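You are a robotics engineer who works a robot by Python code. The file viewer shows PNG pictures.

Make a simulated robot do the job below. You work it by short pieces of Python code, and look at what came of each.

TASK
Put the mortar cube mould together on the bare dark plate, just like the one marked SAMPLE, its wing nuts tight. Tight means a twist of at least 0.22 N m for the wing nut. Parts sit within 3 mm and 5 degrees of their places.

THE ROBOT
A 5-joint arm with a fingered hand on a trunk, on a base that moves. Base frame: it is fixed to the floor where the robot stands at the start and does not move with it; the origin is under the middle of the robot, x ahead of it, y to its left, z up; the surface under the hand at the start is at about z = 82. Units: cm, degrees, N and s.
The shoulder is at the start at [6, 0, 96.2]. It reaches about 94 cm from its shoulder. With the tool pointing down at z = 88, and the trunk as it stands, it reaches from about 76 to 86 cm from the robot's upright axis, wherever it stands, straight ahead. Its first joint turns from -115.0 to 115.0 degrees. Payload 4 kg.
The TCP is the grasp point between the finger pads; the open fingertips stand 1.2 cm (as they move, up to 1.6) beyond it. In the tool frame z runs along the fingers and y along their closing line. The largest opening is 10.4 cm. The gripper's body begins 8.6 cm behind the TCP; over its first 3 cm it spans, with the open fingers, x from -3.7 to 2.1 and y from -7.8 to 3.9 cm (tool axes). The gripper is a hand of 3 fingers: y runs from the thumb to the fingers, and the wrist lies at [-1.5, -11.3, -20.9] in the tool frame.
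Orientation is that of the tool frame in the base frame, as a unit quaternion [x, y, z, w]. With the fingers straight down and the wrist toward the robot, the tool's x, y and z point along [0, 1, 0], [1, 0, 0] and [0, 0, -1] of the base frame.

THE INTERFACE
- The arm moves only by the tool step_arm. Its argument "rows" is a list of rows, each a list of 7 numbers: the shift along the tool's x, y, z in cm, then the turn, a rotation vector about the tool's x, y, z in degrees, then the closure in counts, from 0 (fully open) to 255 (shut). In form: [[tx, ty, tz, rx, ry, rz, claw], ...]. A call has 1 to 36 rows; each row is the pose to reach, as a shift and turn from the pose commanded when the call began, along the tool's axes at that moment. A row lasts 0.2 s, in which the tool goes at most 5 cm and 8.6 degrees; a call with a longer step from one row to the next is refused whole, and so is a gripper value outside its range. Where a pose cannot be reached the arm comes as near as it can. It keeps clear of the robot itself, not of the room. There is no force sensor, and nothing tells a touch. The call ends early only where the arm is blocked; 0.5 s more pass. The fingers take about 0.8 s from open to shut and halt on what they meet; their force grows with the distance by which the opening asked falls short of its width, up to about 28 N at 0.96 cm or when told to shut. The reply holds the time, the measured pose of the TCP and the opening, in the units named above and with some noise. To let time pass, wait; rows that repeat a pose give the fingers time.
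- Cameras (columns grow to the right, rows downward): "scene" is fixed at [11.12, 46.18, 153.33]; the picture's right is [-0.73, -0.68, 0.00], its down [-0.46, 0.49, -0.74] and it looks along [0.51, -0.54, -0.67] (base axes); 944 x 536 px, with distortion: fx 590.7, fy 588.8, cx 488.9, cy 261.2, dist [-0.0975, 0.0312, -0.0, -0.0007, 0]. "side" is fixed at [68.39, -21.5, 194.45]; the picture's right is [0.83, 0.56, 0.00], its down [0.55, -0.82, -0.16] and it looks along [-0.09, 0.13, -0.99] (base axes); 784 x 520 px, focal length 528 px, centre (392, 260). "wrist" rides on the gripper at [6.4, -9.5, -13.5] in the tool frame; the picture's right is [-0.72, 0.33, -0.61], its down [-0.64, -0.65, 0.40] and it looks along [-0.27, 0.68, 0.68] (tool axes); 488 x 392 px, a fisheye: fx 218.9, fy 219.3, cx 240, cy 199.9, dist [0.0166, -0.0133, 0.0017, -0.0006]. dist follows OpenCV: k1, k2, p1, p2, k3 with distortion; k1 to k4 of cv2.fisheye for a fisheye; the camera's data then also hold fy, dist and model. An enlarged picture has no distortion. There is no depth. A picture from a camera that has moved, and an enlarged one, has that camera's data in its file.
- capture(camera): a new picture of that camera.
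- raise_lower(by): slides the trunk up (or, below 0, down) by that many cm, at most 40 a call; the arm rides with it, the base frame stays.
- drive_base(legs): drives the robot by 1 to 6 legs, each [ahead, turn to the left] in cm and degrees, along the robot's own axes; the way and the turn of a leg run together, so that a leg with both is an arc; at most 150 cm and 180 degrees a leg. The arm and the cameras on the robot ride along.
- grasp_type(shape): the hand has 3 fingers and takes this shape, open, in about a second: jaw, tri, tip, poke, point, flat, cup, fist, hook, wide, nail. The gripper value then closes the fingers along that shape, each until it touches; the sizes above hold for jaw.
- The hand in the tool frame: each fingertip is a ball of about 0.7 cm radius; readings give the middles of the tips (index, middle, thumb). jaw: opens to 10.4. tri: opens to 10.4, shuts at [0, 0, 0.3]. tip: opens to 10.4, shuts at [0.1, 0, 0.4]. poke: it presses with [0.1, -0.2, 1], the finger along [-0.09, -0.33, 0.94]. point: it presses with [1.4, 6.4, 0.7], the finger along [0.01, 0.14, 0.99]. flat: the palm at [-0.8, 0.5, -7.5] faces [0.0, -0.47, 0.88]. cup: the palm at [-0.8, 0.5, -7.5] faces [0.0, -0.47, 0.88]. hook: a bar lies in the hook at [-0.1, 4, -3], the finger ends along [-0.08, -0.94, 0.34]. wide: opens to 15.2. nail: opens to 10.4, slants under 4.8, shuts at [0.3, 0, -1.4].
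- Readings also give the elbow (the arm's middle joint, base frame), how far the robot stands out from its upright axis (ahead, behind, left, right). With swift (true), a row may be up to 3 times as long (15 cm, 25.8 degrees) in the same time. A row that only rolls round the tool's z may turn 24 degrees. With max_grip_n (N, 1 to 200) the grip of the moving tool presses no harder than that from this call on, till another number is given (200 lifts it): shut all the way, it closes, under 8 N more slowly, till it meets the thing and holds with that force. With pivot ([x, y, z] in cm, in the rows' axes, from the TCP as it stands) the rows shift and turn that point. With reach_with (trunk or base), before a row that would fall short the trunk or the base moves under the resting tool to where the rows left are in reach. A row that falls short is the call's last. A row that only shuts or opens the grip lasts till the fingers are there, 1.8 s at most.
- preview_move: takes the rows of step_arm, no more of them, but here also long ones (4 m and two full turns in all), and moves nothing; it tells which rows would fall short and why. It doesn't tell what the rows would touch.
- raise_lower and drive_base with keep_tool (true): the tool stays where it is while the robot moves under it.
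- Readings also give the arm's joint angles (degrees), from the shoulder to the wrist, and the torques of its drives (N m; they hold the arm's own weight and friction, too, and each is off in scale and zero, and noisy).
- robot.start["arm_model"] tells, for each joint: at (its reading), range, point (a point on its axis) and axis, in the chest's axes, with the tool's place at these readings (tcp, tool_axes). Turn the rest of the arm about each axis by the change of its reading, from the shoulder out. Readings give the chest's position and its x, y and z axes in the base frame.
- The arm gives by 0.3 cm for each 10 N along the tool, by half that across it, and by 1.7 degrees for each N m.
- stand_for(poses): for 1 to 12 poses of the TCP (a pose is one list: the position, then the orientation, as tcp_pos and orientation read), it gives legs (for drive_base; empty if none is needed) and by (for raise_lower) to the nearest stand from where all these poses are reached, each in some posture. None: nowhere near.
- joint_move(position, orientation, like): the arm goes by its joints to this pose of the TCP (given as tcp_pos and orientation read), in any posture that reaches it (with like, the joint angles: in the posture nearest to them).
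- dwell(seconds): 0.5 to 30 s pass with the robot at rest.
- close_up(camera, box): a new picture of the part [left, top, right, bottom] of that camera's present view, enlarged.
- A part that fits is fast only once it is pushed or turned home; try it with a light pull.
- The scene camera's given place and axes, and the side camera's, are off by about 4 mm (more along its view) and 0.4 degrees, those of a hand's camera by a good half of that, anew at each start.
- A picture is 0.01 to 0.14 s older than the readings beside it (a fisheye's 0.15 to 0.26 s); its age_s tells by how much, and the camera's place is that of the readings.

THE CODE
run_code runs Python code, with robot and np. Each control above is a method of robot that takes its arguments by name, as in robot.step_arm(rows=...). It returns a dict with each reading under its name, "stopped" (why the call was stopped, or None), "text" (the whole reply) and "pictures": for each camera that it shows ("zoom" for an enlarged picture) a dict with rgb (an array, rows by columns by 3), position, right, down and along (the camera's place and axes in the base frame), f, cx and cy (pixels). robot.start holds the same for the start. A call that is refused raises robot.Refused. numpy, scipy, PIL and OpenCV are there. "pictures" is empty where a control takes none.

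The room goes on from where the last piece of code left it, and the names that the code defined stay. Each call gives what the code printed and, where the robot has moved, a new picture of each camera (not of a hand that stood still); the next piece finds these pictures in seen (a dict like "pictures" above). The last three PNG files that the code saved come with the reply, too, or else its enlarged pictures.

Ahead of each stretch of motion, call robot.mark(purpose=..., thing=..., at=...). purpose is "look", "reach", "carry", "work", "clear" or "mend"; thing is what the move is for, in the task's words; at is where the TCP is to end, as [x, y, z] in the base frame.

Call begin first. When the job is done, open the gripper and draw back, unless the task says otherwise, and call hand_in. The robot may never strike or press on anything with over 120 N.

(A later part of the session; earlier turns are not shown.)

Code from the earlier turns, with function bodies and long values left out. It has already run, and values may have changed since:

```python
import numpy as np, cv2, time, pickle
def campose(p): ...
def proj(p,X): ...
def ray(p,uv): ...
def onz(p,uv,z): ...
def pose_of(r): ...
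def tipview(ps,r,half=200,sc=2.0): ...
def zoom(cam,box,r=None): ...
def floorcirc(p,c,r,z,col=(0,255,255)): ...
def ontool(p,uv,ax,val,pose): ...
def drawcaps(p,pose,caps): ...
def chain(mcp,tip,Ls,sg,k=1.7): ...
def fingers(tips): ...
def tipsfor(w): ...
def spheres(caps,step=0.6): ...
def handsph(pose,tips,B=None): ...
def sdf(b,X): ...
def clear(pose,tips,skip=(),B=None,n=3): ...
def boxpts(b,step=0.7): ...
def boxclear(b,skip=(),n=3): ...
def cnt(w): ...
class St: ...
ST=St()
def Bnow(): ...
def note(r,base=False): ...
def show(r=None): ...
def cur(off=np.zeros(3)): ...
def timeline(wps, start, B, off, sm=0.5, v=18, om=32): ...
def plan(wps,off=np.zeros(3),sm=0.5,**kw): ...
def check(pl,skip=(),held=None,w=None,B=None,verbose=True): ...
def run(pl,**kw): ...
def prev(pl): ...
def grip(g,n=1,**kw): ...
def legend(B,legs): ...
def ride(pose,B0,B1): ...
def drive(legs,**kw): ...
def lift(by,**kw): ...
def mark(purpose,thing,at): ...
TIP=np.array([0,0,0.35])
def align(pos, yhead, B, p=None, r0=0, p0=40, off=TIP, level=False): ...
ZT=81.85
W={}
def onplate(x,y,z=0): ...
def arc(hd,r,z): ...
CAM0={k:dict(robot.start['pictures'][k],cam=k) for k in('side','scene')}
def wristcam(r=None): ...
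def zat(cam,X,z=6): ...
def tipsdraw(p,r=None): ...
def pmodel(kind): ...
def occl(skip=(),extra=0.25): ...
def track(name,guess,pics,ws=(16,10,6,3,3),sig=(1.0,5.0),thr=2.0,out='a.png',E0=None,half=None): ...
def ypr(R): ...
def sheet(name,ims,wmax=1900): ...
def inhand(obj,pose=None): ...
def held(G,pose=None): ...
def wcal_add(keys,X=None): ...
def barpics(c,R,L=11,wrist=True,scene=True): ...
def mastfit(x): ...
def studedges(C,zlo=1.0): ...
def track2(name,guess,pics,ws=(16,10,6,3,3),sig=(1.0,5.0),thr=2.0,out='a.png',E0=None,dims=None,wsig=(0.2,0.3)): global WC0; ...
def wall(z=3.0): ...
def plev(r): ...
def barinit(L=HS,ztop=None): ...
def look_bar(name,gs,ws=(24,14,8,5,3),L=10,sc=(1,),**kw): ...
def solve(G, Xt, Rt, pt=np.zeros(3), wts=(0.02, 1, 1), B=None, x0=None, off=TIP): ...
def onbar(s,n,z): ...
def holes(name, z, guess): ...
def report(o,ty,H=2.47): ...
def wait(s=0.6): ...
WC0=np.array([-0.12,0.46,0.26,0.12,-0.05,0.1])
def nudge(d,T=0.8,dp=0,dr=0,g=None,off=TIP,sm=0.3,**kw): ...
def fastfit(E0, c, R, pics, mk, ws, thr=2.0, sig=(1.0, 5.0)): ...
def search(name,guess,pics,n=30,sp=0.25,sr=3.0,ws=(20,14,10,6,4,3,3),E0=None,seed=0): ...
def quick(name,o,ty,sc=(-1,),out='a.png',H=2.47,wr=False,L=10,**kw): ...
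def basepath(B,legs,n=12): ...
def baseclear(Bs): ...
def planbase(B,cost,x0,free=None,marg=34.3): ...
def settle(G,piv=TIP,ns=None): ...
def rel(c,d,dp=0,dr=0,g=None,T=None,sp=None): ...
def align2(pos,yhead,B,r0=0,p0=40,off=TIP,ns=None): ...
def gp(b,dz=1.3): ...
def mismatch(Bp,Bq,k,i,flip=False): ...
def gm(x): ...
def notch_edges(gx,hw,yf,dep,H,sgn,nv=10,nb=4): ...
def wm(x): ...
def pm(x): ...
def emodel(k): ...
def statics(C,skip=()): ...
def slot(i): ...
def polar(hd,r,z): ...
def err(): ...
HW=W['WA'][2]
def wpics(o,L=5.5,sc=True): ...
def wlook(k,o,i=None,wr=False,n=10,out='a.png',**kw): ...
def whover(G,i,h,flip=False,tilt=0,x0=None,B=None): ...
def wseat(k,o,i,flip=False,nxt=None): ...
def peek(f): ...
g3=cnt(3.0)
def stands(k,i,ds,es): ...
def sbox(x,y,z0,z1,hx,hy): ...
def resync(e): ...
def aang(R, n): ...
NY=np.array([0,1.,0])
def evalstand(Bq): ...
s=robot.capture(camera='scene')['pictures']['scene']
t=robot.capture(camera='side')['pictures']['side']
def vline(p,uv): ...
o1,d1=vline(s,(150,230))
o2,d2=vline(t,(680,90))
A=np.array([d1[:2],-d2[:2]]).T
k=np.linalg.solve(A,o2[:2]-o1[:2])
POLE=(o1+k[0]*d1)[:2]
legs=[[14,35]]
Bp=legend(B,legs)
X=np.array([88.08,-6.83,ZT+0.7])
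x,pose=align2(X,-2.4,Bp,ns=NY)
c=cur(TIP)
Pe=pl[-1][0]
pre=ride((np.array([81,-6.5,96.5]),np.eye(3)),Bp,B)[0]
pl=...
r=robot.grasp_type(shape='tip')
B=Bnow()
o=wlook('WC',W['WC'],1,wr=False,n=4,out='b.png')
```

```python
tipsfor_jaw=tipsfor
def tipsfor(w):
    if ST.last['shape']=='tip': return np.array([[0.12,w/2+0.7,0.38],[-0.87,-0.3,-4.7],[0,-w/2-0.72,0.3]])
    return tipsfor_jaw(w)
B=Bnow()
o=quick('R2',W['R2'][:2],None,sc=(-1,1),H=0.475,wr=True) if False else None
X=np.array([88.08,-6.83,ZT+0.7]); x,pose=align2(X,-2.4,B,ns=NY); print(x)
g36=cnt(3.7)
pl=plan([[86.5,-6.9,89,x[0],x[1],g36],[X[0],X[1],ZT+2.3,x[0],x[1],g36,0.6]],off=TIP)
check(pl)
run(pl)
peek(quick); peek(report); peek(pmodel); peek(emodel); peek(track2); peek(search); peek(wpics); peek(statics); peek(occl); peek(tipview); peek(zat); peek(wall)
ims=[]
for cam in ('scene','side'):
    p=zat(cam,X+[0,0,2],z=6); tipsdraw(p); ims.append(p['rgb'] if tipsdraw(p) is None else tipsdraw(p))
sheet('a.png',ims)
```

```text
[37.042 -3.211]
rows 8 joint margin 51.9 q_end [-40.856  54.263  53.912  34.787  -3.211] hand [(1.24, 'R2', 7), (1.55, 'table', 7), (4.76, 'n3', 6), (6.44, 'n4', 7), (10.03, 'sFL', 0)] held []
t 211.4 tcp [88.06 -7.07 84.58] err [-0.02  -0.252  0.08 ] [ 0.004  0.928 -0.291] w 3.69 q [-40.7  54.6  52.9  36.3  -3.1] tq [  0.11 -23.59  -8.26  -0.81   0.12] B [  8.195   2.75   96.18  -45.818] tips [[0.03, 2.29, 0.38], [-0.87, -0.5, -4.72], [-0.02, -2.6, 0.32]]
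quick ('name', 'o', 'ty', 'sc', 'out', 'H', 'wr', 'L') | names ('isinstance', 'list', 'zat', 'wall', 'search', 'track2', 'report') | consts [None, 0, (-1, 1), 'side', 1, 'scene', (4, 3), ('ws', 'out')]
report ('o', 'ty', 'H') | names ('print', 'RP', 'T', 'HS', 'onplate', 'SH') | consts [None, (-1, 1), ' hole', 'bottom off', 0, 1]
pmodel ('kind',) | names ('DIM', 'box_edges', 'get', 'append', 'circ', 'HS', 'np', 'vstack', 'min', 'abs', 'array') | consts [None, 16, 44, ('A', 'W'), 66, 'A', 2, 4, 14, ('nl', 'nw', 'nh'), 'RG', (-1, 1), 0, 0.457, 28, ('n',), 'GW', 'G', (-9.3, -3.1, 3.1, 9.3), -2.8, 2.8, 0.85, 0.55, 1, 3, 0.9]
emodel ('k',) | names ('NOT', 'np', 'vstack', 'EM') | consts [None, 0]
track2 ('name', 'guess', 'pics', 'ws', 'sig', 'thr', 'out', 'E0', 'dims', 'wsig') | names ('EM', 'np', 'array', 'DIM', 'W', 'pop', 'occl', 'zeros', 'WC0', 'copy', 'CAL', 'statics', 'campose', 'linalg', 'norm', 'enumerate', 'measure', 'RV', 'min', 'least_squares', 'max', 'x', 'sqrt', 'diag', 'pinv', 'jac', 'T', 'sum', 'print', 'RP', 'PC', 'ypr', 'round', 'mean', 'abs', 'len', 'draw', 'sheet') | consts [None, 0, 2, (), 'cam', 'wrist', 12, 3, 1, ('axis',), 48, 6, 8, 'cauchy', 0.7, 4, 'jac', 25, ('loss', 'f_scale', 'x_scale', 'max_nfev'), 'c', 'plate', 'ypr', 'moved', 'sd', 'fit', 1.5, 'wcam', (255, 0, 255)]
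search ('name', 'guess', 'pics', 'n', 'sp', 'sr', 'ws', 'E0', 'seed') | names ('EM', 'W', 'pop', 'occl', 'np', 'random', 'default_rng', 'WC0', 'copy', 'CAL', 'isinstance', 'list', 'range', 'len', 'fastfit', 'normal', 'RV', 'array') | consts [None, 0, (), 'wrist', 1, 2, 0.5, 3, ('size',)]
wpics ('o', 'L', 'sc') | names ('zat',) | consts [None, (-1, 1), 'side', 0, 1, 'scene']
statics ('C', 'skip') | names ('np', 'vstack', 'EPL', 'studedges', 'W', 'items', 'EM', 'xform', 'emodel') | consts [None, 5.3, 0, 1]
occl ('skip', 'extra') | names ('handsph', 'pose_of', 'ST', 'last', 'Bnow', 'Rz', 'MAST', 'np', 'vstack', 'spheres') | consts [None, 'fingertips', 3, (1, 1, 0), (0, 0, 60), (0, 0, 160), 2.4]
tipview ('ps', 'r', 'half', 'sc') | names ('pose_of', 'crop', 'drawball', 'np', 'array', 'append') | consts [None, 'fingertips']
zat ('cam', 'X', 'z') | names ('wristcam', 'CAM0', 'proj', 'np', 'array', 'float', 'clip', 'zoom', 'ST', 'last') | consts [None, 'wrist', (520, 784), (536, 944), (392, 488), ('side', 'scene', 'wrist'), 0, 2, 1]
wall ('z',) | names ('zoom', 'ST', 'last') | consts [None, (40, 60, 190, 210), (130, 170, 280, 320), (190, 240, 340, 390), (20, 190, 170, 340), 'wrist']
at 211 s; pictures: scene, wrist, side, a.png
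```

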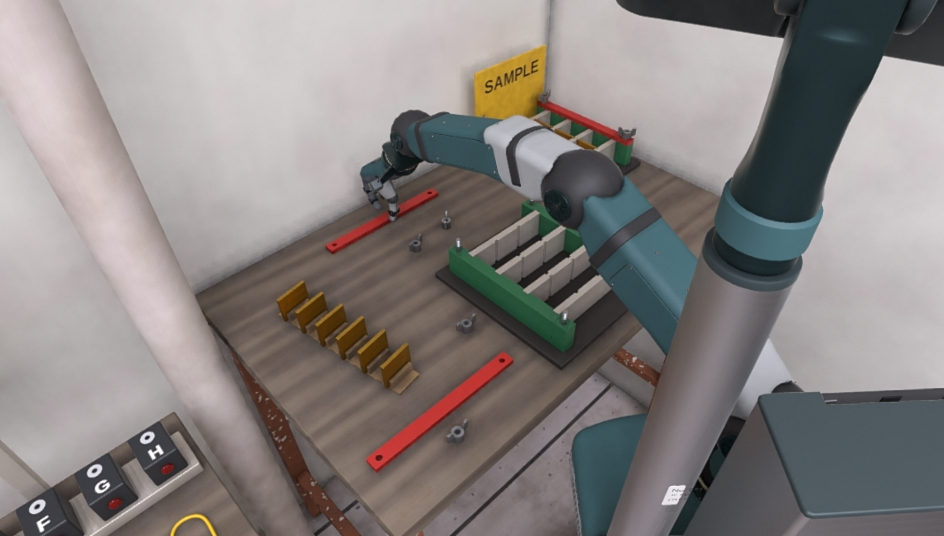

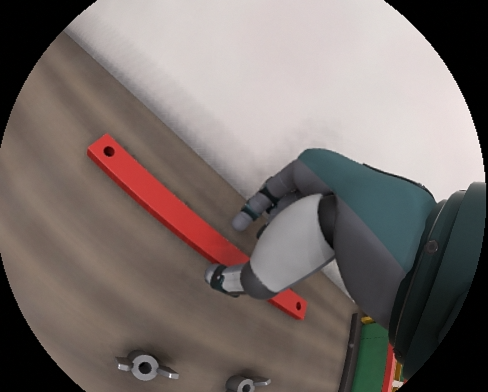

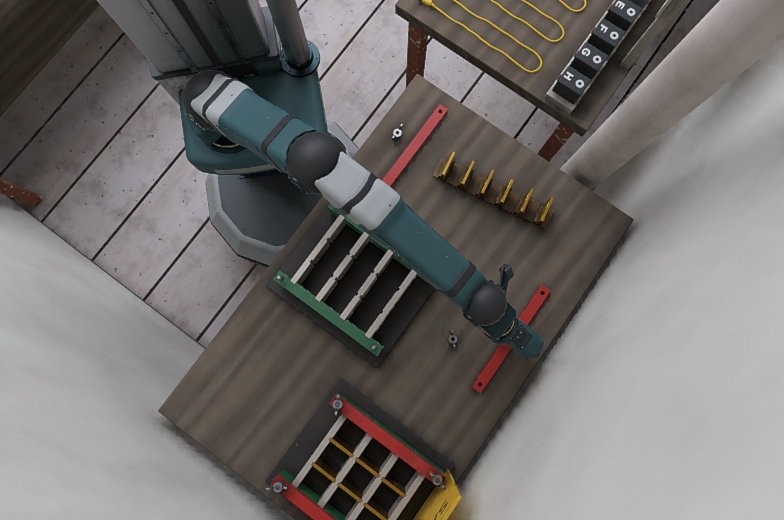

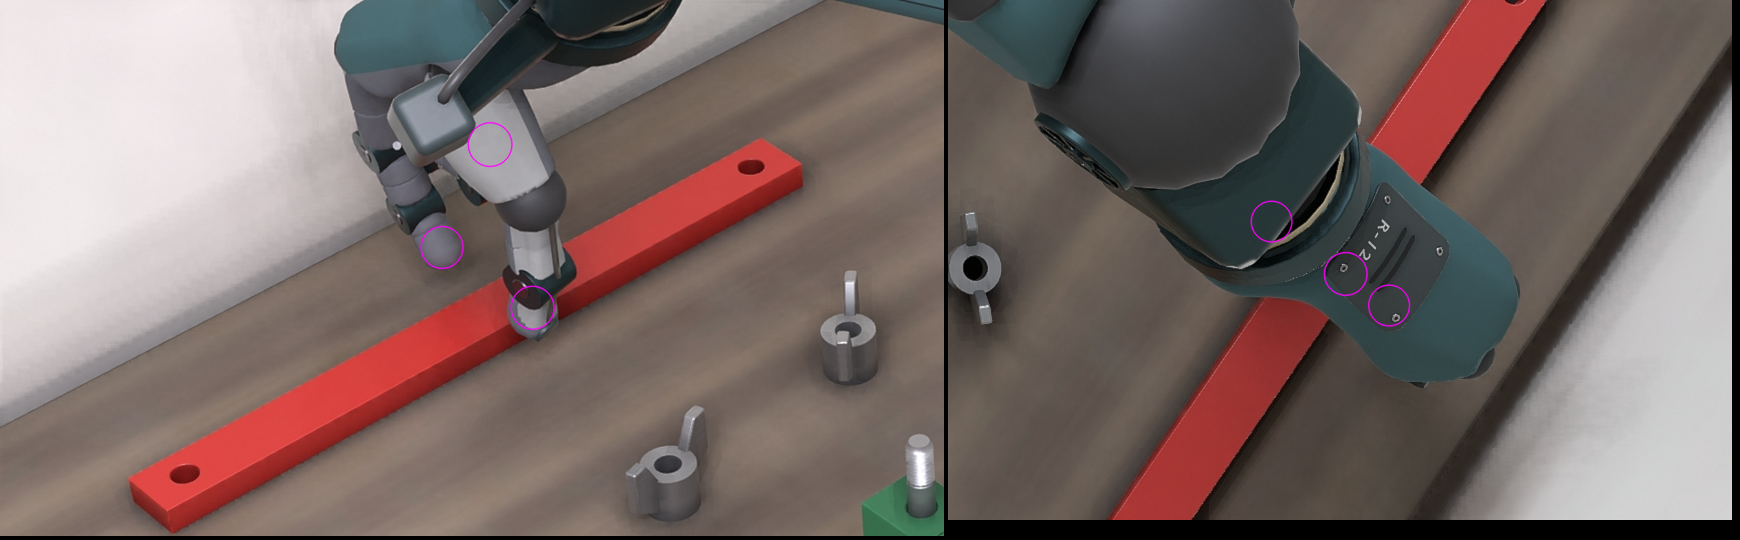

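```python
wp=wall()
ow=search('R2',W['R2'][:2],wp,n=8); print(ow[0],ypr(ow[1]))
o=track2('R2',ow,wp+[zat('side',X+[0,8,0]),zat('side',X+[0,-8,0]),zat('scene',X)],ws=(8,5,3),out='a.png')
P_=pose_of(ST.last); T_=np.array(ST.last['fingertips'])@P_[1].T+P_[0]; print(T_,WC0)
```

```text
[87.884 -6.825 82.394] [87.604  0.553 -0.927]
R2 c [88.076 -6.836 82.329] plate [33.725  9.089 -0.741] ypr [89.904  0.044 -0.425] moved [ 0.192 -0.011 -0.065  0.53   0.48  -0.052] sd [0.004 0.006 0.005 0.031 0.193 0.022] fit 784 1.0 12 1.0 wcam [-0.138  0.593  0.322  0.282  0.023  0.223]
[[90.342 -7.16  84.162]
 [87.604 -7.757 89.335]
 [85.457 -6.979 84.303]] [-0.112  0.508  0.327  0.198 -0.102  0.197]
at 211 s; pictures: a.png
```

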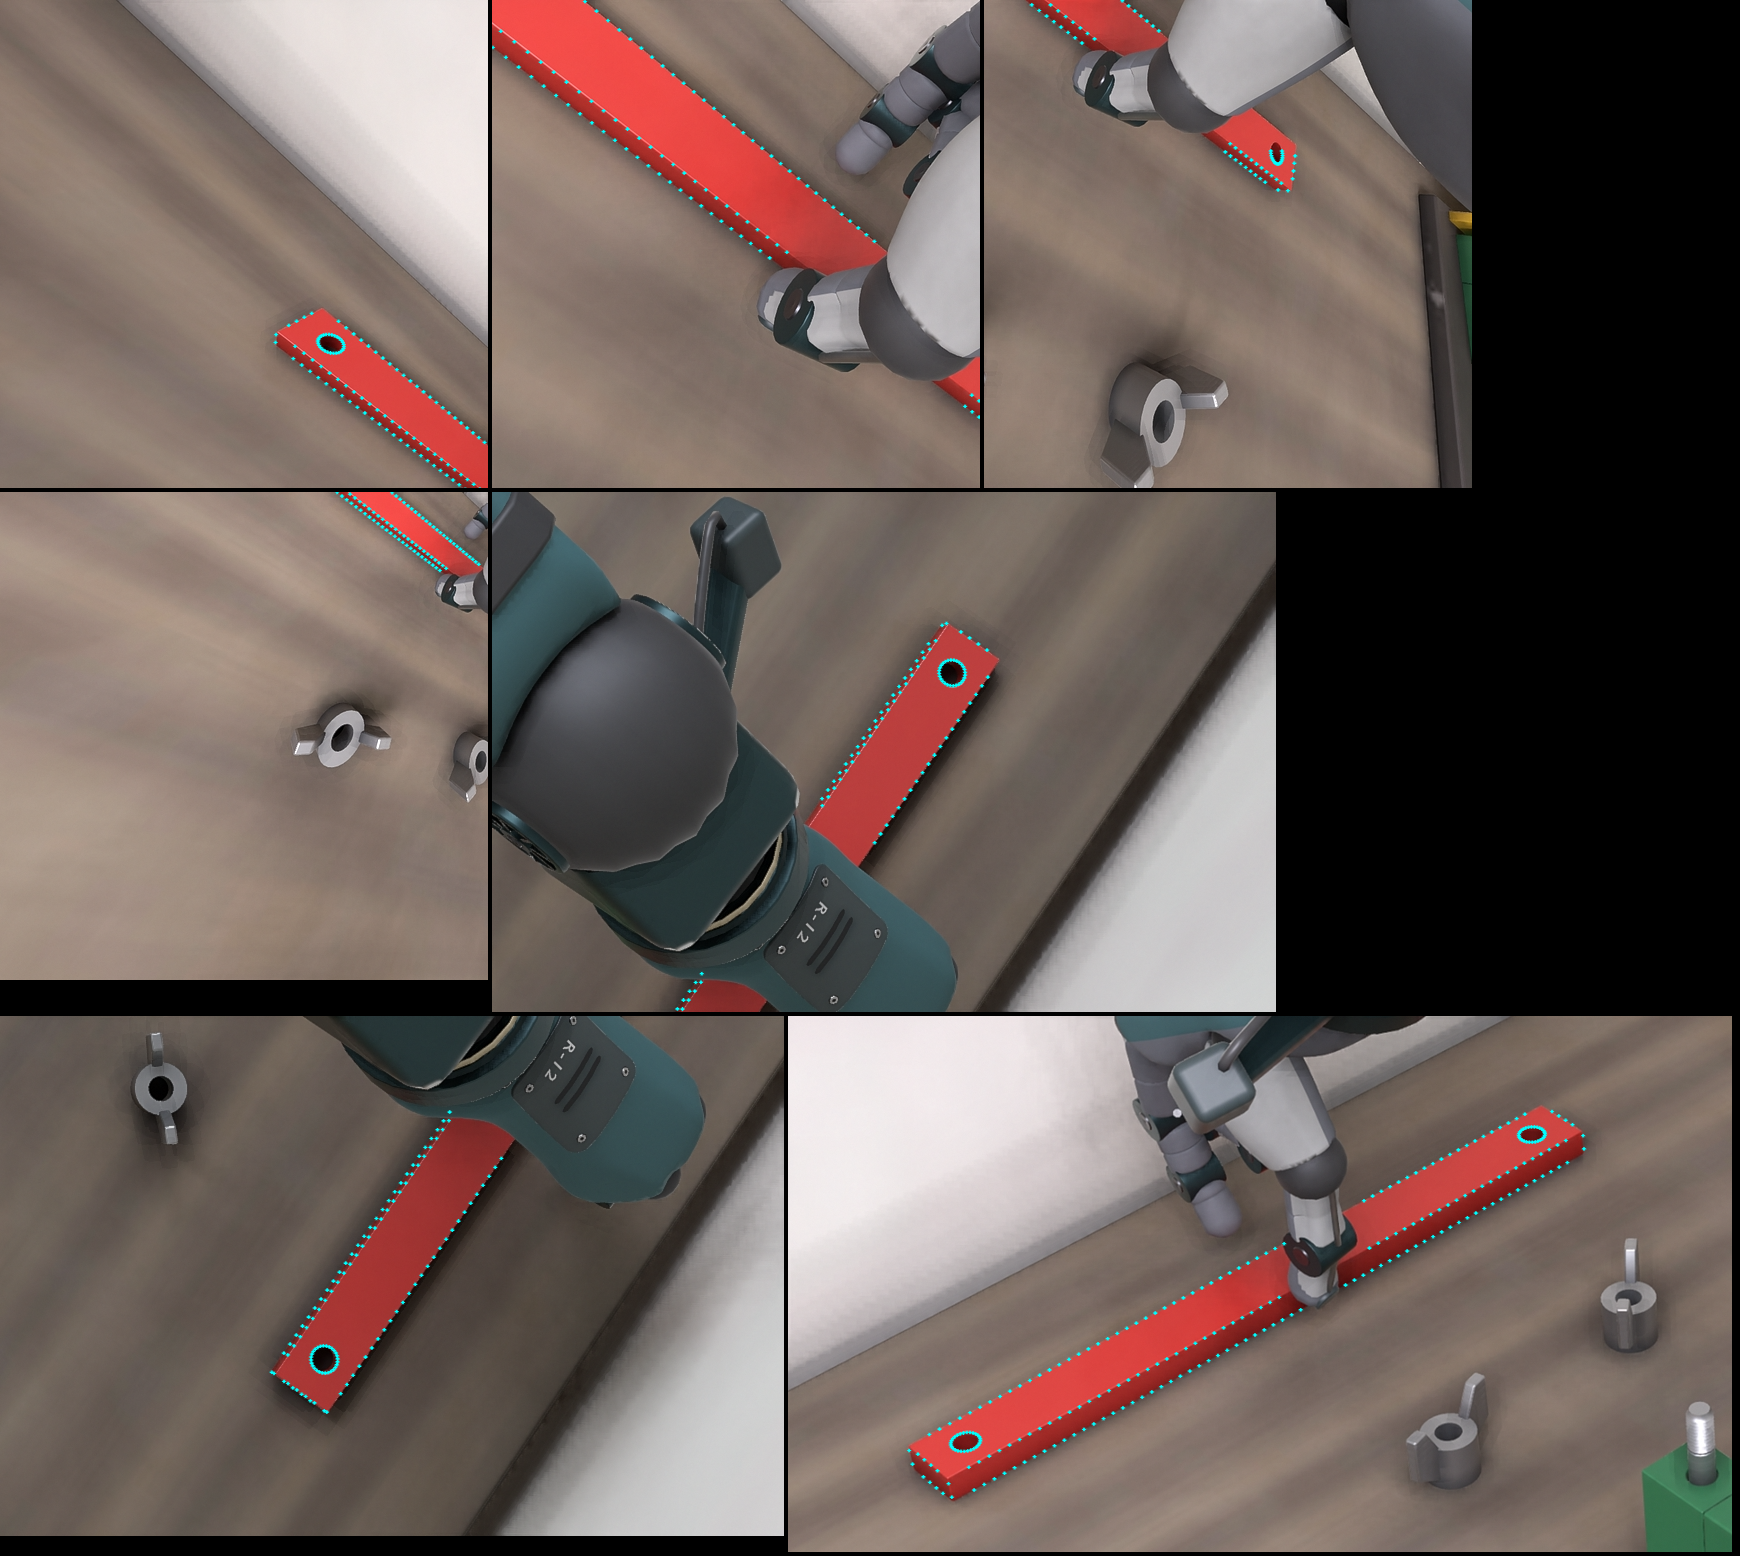

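```python
c=cur(TIP)
run(plan([[c[0]+0.02,c[1]+0.24,c[2]-1.72,c[3],c[4],g36,-0.9]],off=TIP,sm=0.3))
grip(255,1,max_grip_n=10)
P_=pose_of(ST.last); T_=np.array(ST.last['fingertips'])@P_[1].T+P_[0]; print(T_)
ims=[]
p=zat('scene',X,z=6); ims.append(tipsdraw(p)); p=zoom('wrist',(180,200,280,280),ST.last); ims.append(tipsdraw(p))
sheet('a.png',ims)
```

```text
t 213.1 tcp [87.96 -6.94 83.25] err [-0.14  -0.362  0.47 ] [-0.095  0.21   0.106] w 3.73 q [-40.9  55.   54.7  33.3  -3.5] tq [ -1.11 -18.51  -5.05  -0.06   0.09] B [  8.163   2.75   96.18  -45.822] tips [[0.1, 2.4, 0.4], [-0.89, -0.43, -4.71], [-0.02, -2.6, 0.32]]
t 213.8 tcp [88.19 -6.66 83.29] err [ 0.09  -0.082  0.51 ] [-0.26   0.051  0.109] w 2.01 q [-40.9  55.1  54.5  33.3  -3.5] tq [  0.45 -17.01  -3.41   0.85  -0.06] B [  8.152   2.752  96.18  -45.818] tips [[-0.1, 2.28, 0.47], [-0.89, -0.43, -4.71], [0.01, -1.97, 0.47]]
[[90.464 -6.862 82.823]
 [87.738 -7.353 88.031]
 [86.221 -6.595 82.821]]
at 214 s; pictures: scene, wrist, side, a.png
```

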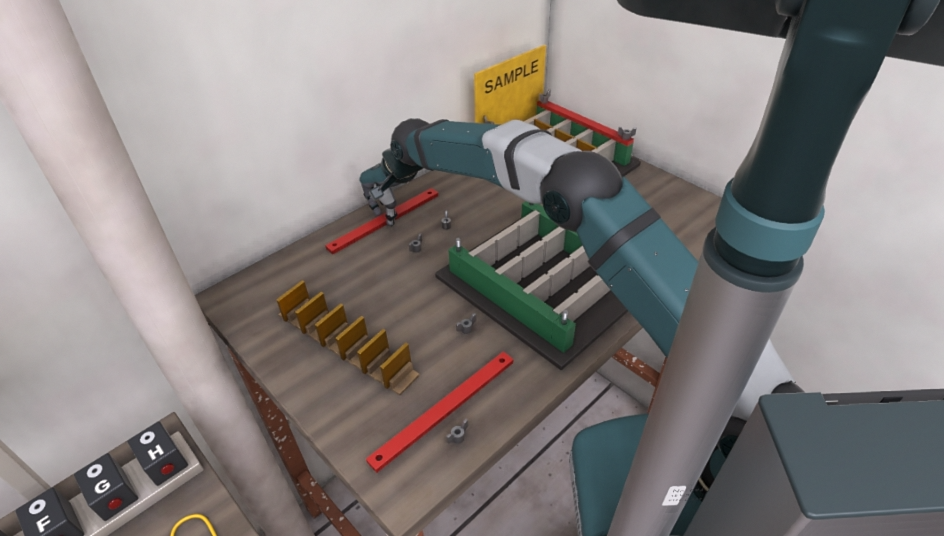

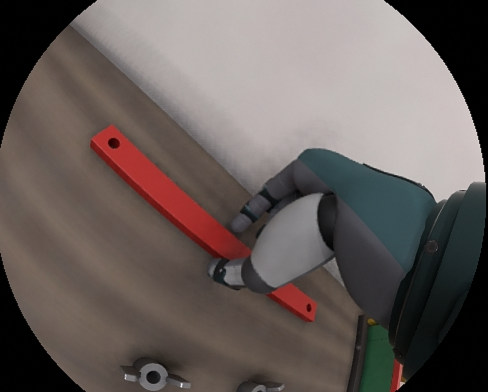

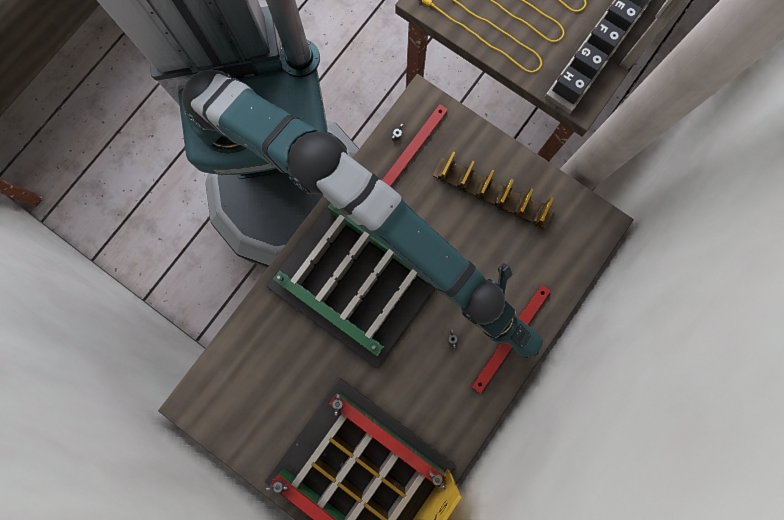

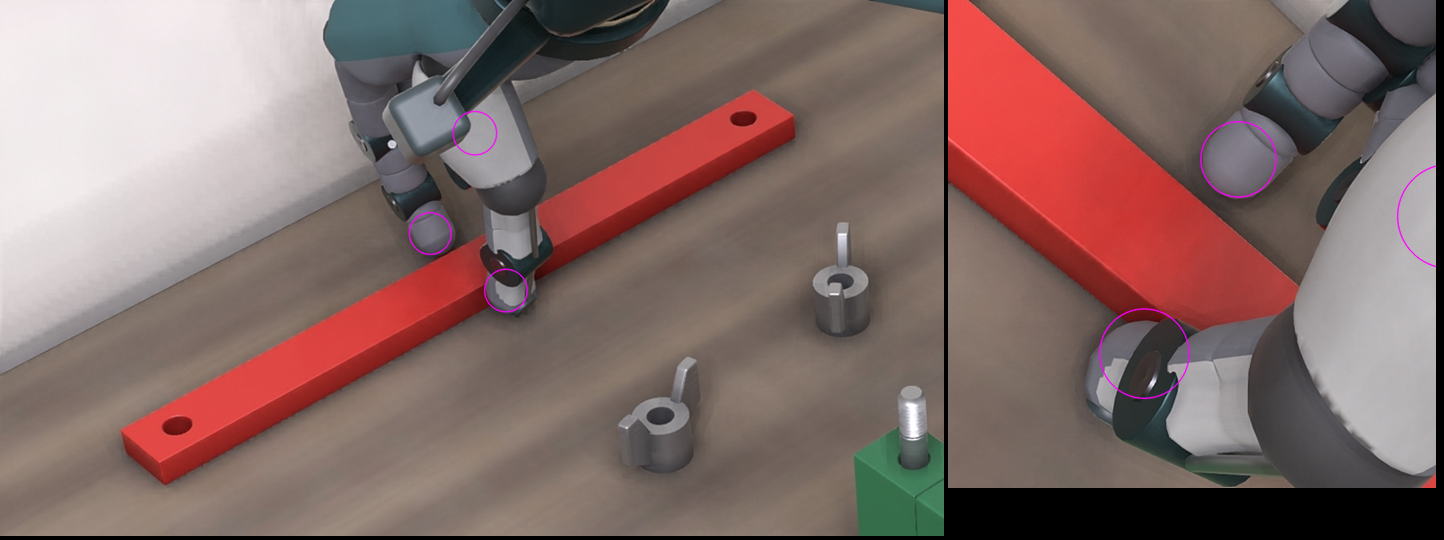

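```python
wp=wall()
ow=search('R2',W['R2'][:2],wp,n=8); print(ow[0],ypr(ow[1]))
print((T_-ow[0])@ow[1])
o=track2('R2',ow,wp+[zat('side',X+[0,8,0]),zat('side',X+[0,-8,0]),zat('scene',X)],ws=(8,5,3),out='c.png')
def zbox(cam,Xp,hw,hh=None):
    p0=wristcam() if cam=='wrist' else CAM0[cam]
    uv=proj(p0,np.array(Xp,float)).ravel(); hh=hh or hw
    return zoom(cam,(int(uv[0]-hw),int(uv[1]-hh),int(uv[0]+hw),int(uv[1]+hh)),ST.last)
ims=[zbox('scene',X,26,16)['rgb'],zbox('wrist',T_[0],22)['rgb'],zbox('wrist',T_[2],22)['rgb']]
sheet('a.png',ims)
```

```text
[88.042 -6.72  82.328] [87.569  0.239 -0.77 ]
[[-0.041 -2.432  0.462]
 [-0.669  0.201  5.704]
 [ 0.045  1.818  0.518]]
R2 c [88.077 -6.837 82.328] plate [33.726  9.088 -0.742] ypr [89.906  0.045 -0.438] moved [ 0.034 -0.117  0.     0.209  0.323 -0.013] sd [0.004 0.006 0.005 0.031 0.186 0.022] fit 774 1.0 12 1.0 wcam [-0.239  0.594  0.306  0.338  0.015  0.249]
at 214 s; pictures: c.png, a.png
```

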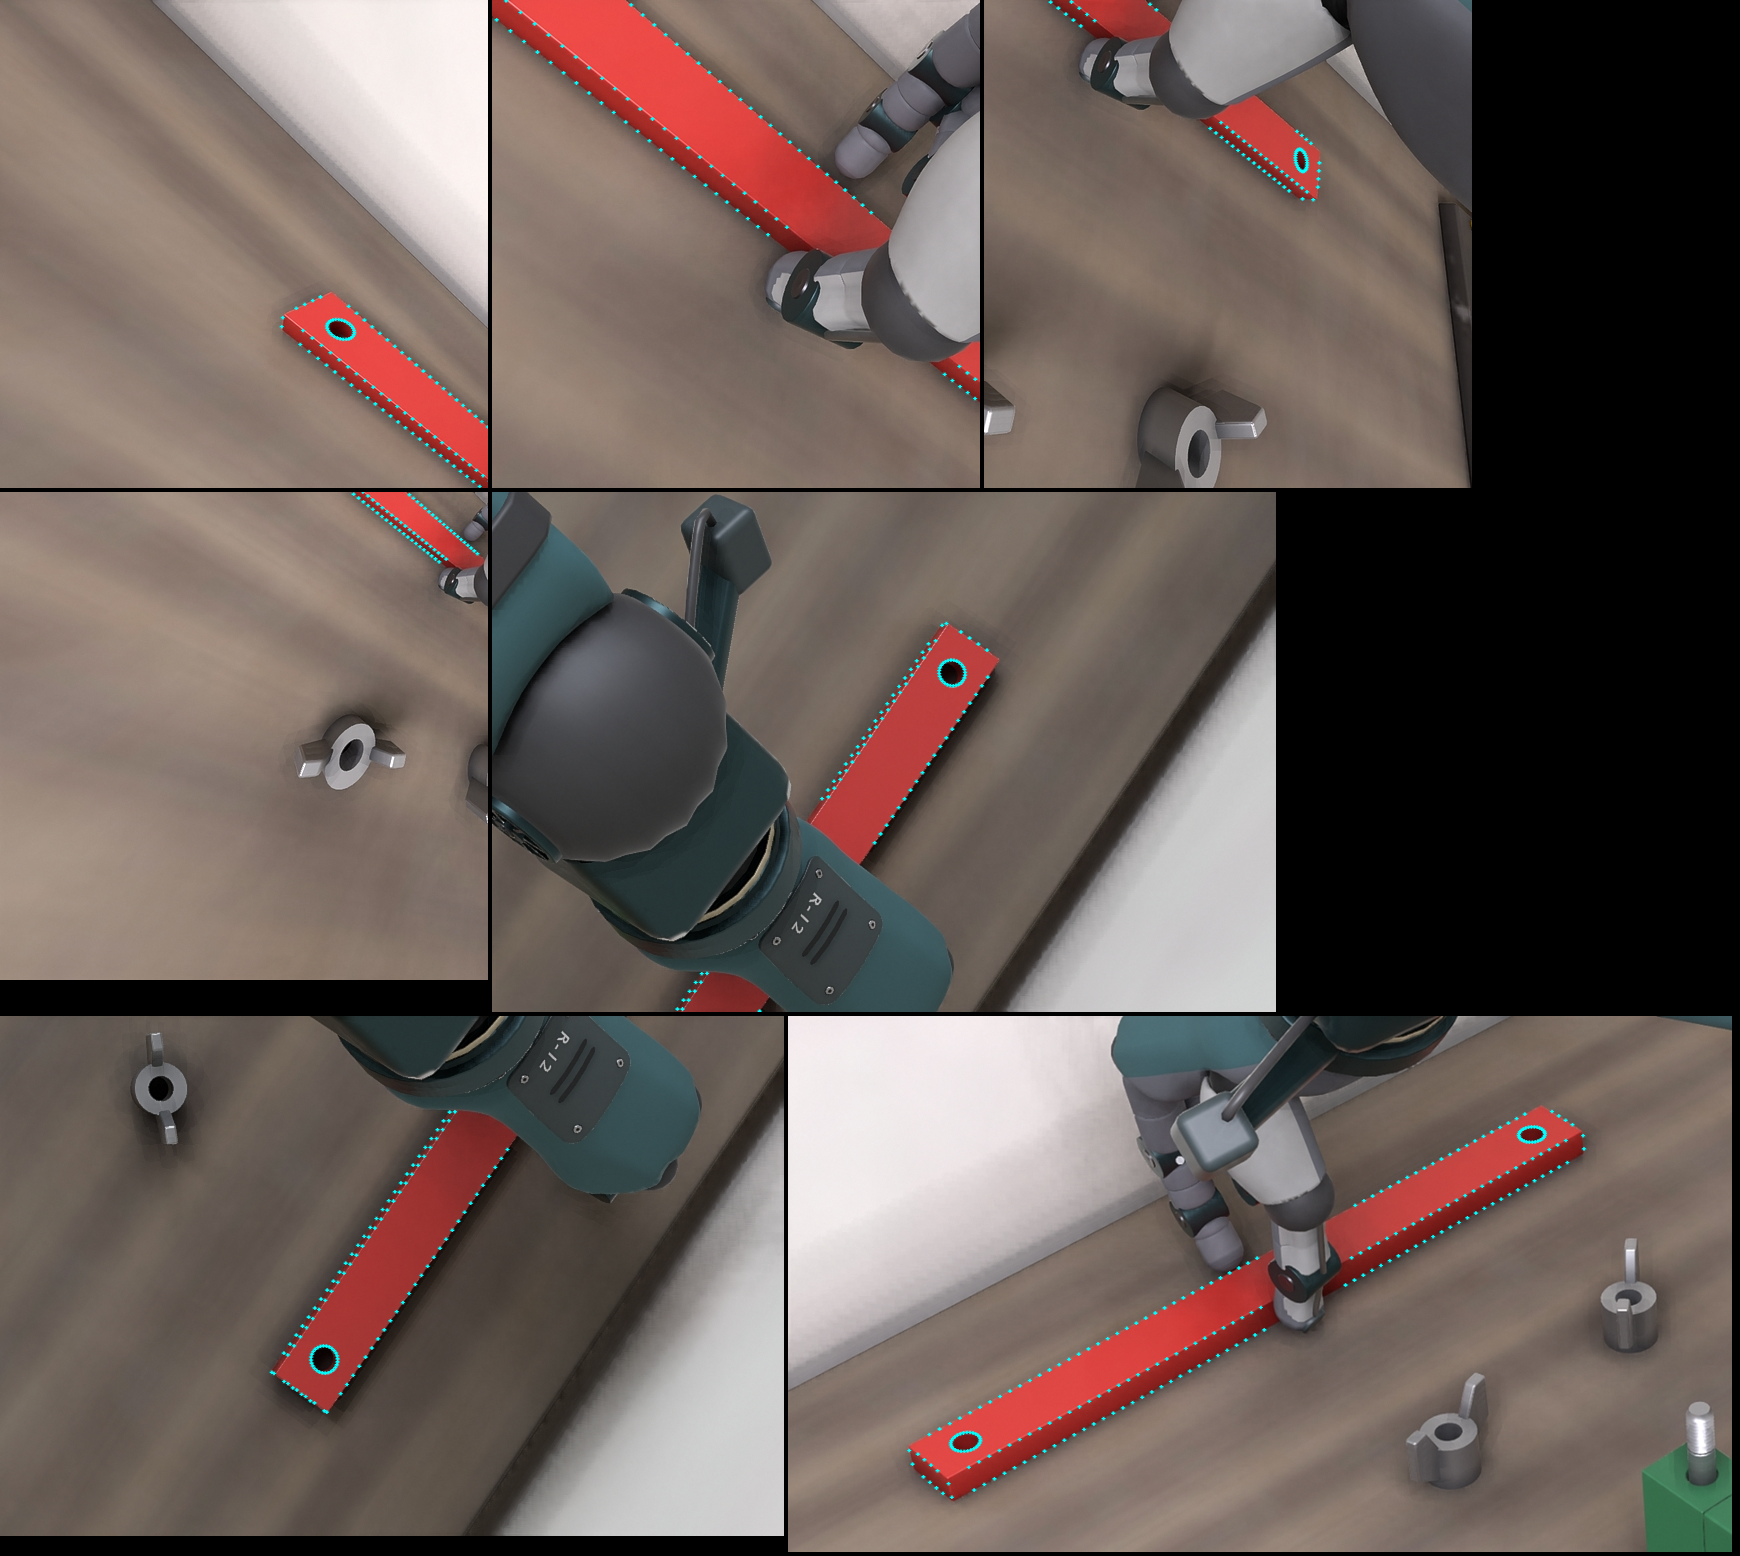

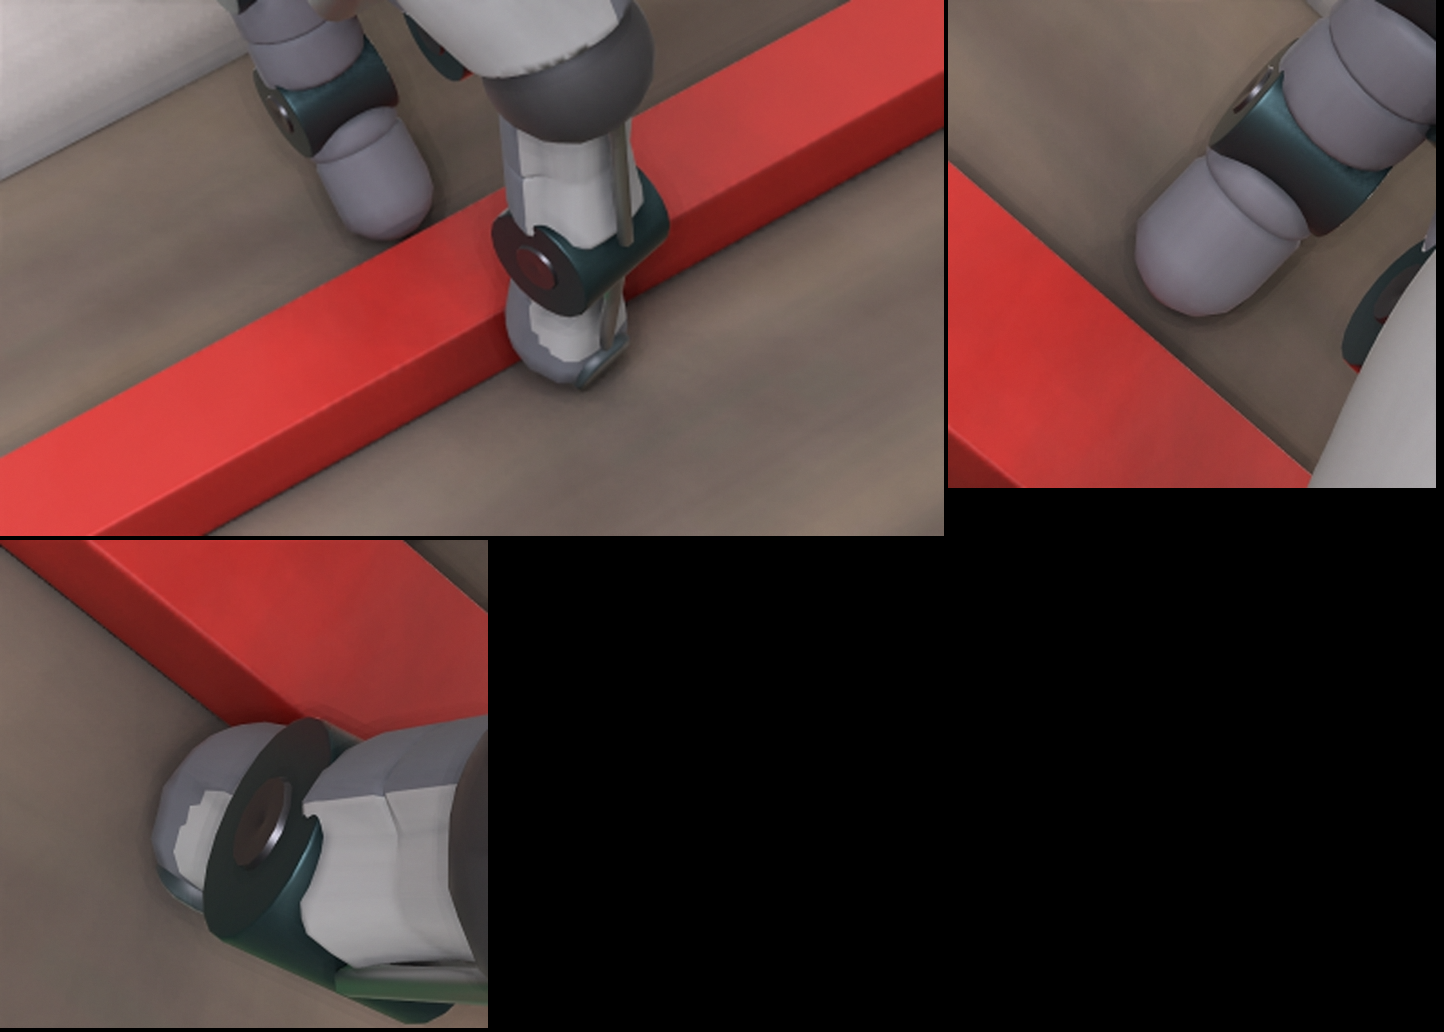

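```python
c=cur(TIP)
run(plan([[c[0],c[1],c[2]+0.32,c[3],c[4],255,-0.5],[c[0],c[1],c[2]+0.32,c[3],c[4],255,-0.4]],off=TIP,sm=0.2))
P_=pose_of(ST.last); T_=np.array(ST.last['fingertips'])@P_[1].T+P_[0]; print(T_)
wp=wall()
ow=search('R2',W['R2'][:2],wp,n=8); print(ow[0],ypr(ow[1]))
print((T_-ow[0])@ow[1])
ims=[zbox('scene',X,26,16)['rgb'],zbox('wrist',T_[0],22)['rgb'],zbox('wrist',T_[2],22)['rgb']]
sheet('a.png',ims)
```

```text
t 215.3 tcp [88.05 -6.93 83.3 ] err [-0.05  -0.352  0.2  ] [-0.258  0.213  0.106] w 1.38 q [-40.9  55.2  54.1  33.9  -3.6] tq [  0.02 -20.71  -6.41   0.17   0.04] B [  8.178   2.742  96.18  -45.82 ] tips [[0.1, 1.29, 0.49], [-0.9, -0.26, -5.38], [0.04, -1.91, 0.28]]
[[89.34  -6.896 82.802]
 [87.784 -7.614 88.711]
 [86.141 -6.83  83.025]]
[88.068 -7.098 82.288] [87.464  0.11  -0.502]
[[ 0.257 -1.266  0.503]
 [-0.541  0.205  6.424]
 [ 0.18   1.93   0.755]]
at 215 s; pictures: scene, wrist, side, a.png
```

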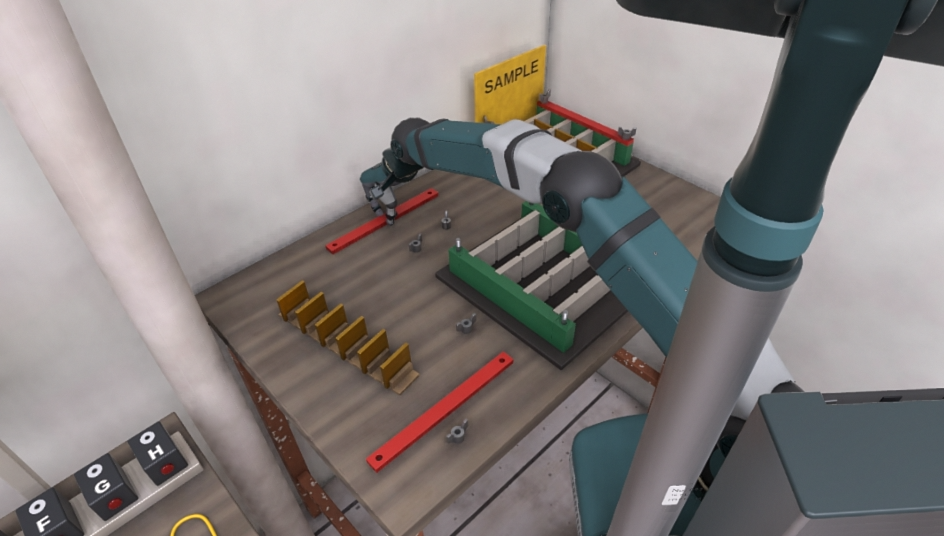

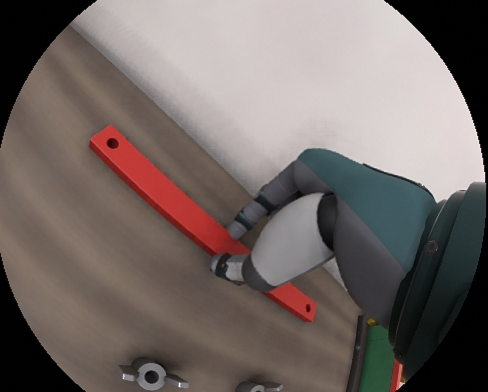

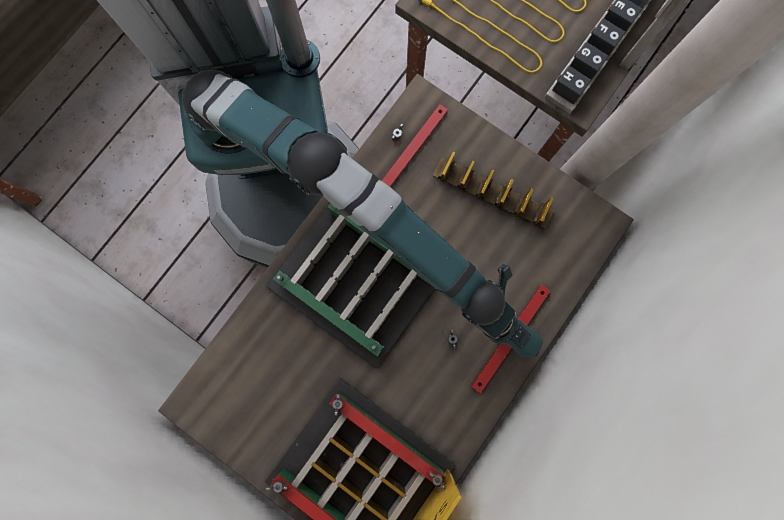

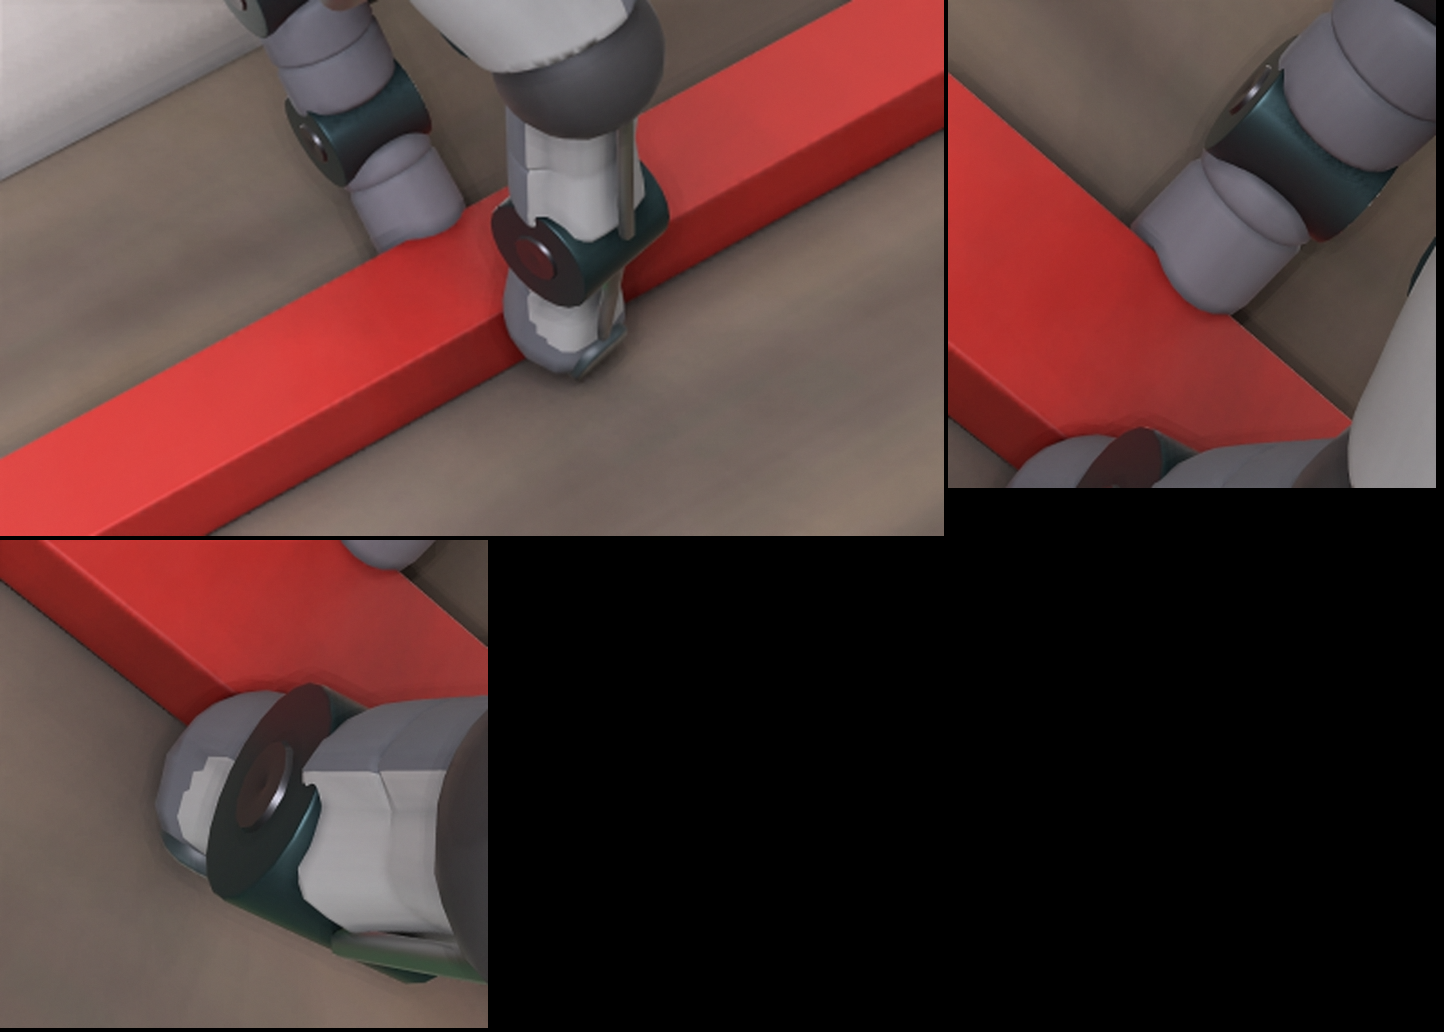

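```python
c=cur(TIP)
ob0=W.pop('R2'); G=inhand(o[:2],pose_of(ST.last))
mark('carry','far red clamp bar',[54,-14.5,89.2])
run(plan([[c[0],c[1],c[2]+1.0,c[3],c[4],255,-1.0]],off=TIP,sm=0.3))
P_=pose_of(ST.last); T_=np.array(ST.last['fingertips'])@P_[1].T+P_[0]; print(T_)
wp=wall()
ow=search('R2',[held(G,P_),ob0[:2]],wp,n=12); print(ow[0],ypr(ow[1]))
print((T_-ow[0])@ow[1])
o=track2('R2',ow,wp+[zat('side',X+[0,8,0]),zat('side',X+[0,-8,0]),zat('scene',X)],ws=(8,5,3),out='c.png')
ims=[zbox('scene',X+[0,0,0.8],26,16)['rgb'],zbox('wrist',T_[0],22)['rgb'],zbox('wrist',T_[2],22)['rgb']]
sheet('a.png',ims)
```

```text
t 217.3 tcp [88.   -6.78 84.17] err [-0.1   -0.202  0.07 ] [-0.252  0.702  0.259] w 0.84 q [-40.9  54.7  53.7  35.2  -3.6] tq [  0.52 -22.84  -7.34  -0.67   0.09] B [  8.193   2.737  96.18  -45.819] tips [[0.25, 0.21, 0.18], [-0.88, -0.48, -5.47], [0.03, -1.07, 0.08]]
[[88.216 -6.544 83.978]
 [87.564 -7.435 89.675]
 [86.931 -6.717 84.102]]
[88.261 -6.231 81.052] [ 87.626   5.511 -25.024]
[[-0.595 -1.19   2.625]
 [-2.054 -2.995  7.944]
 [-0.831 -0.076  3.258]]
R2 c [88.101 -5.981 81.369] plate [33.715  9.945 -1.701] ypr [ 90.13    4.595 -34.464] moved [-0.16   0.25   0.317  0.536 -9.433  0.985] sd [0.01  0.015 0.015 0.097 0.809 0.086] fit 453 0.72 12 0.83 wcam [-0.262  0.465  0.094  0.431  0.704  0.215]
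at 217 s; pictures: scene, wrist, side, c.png, a.png
```

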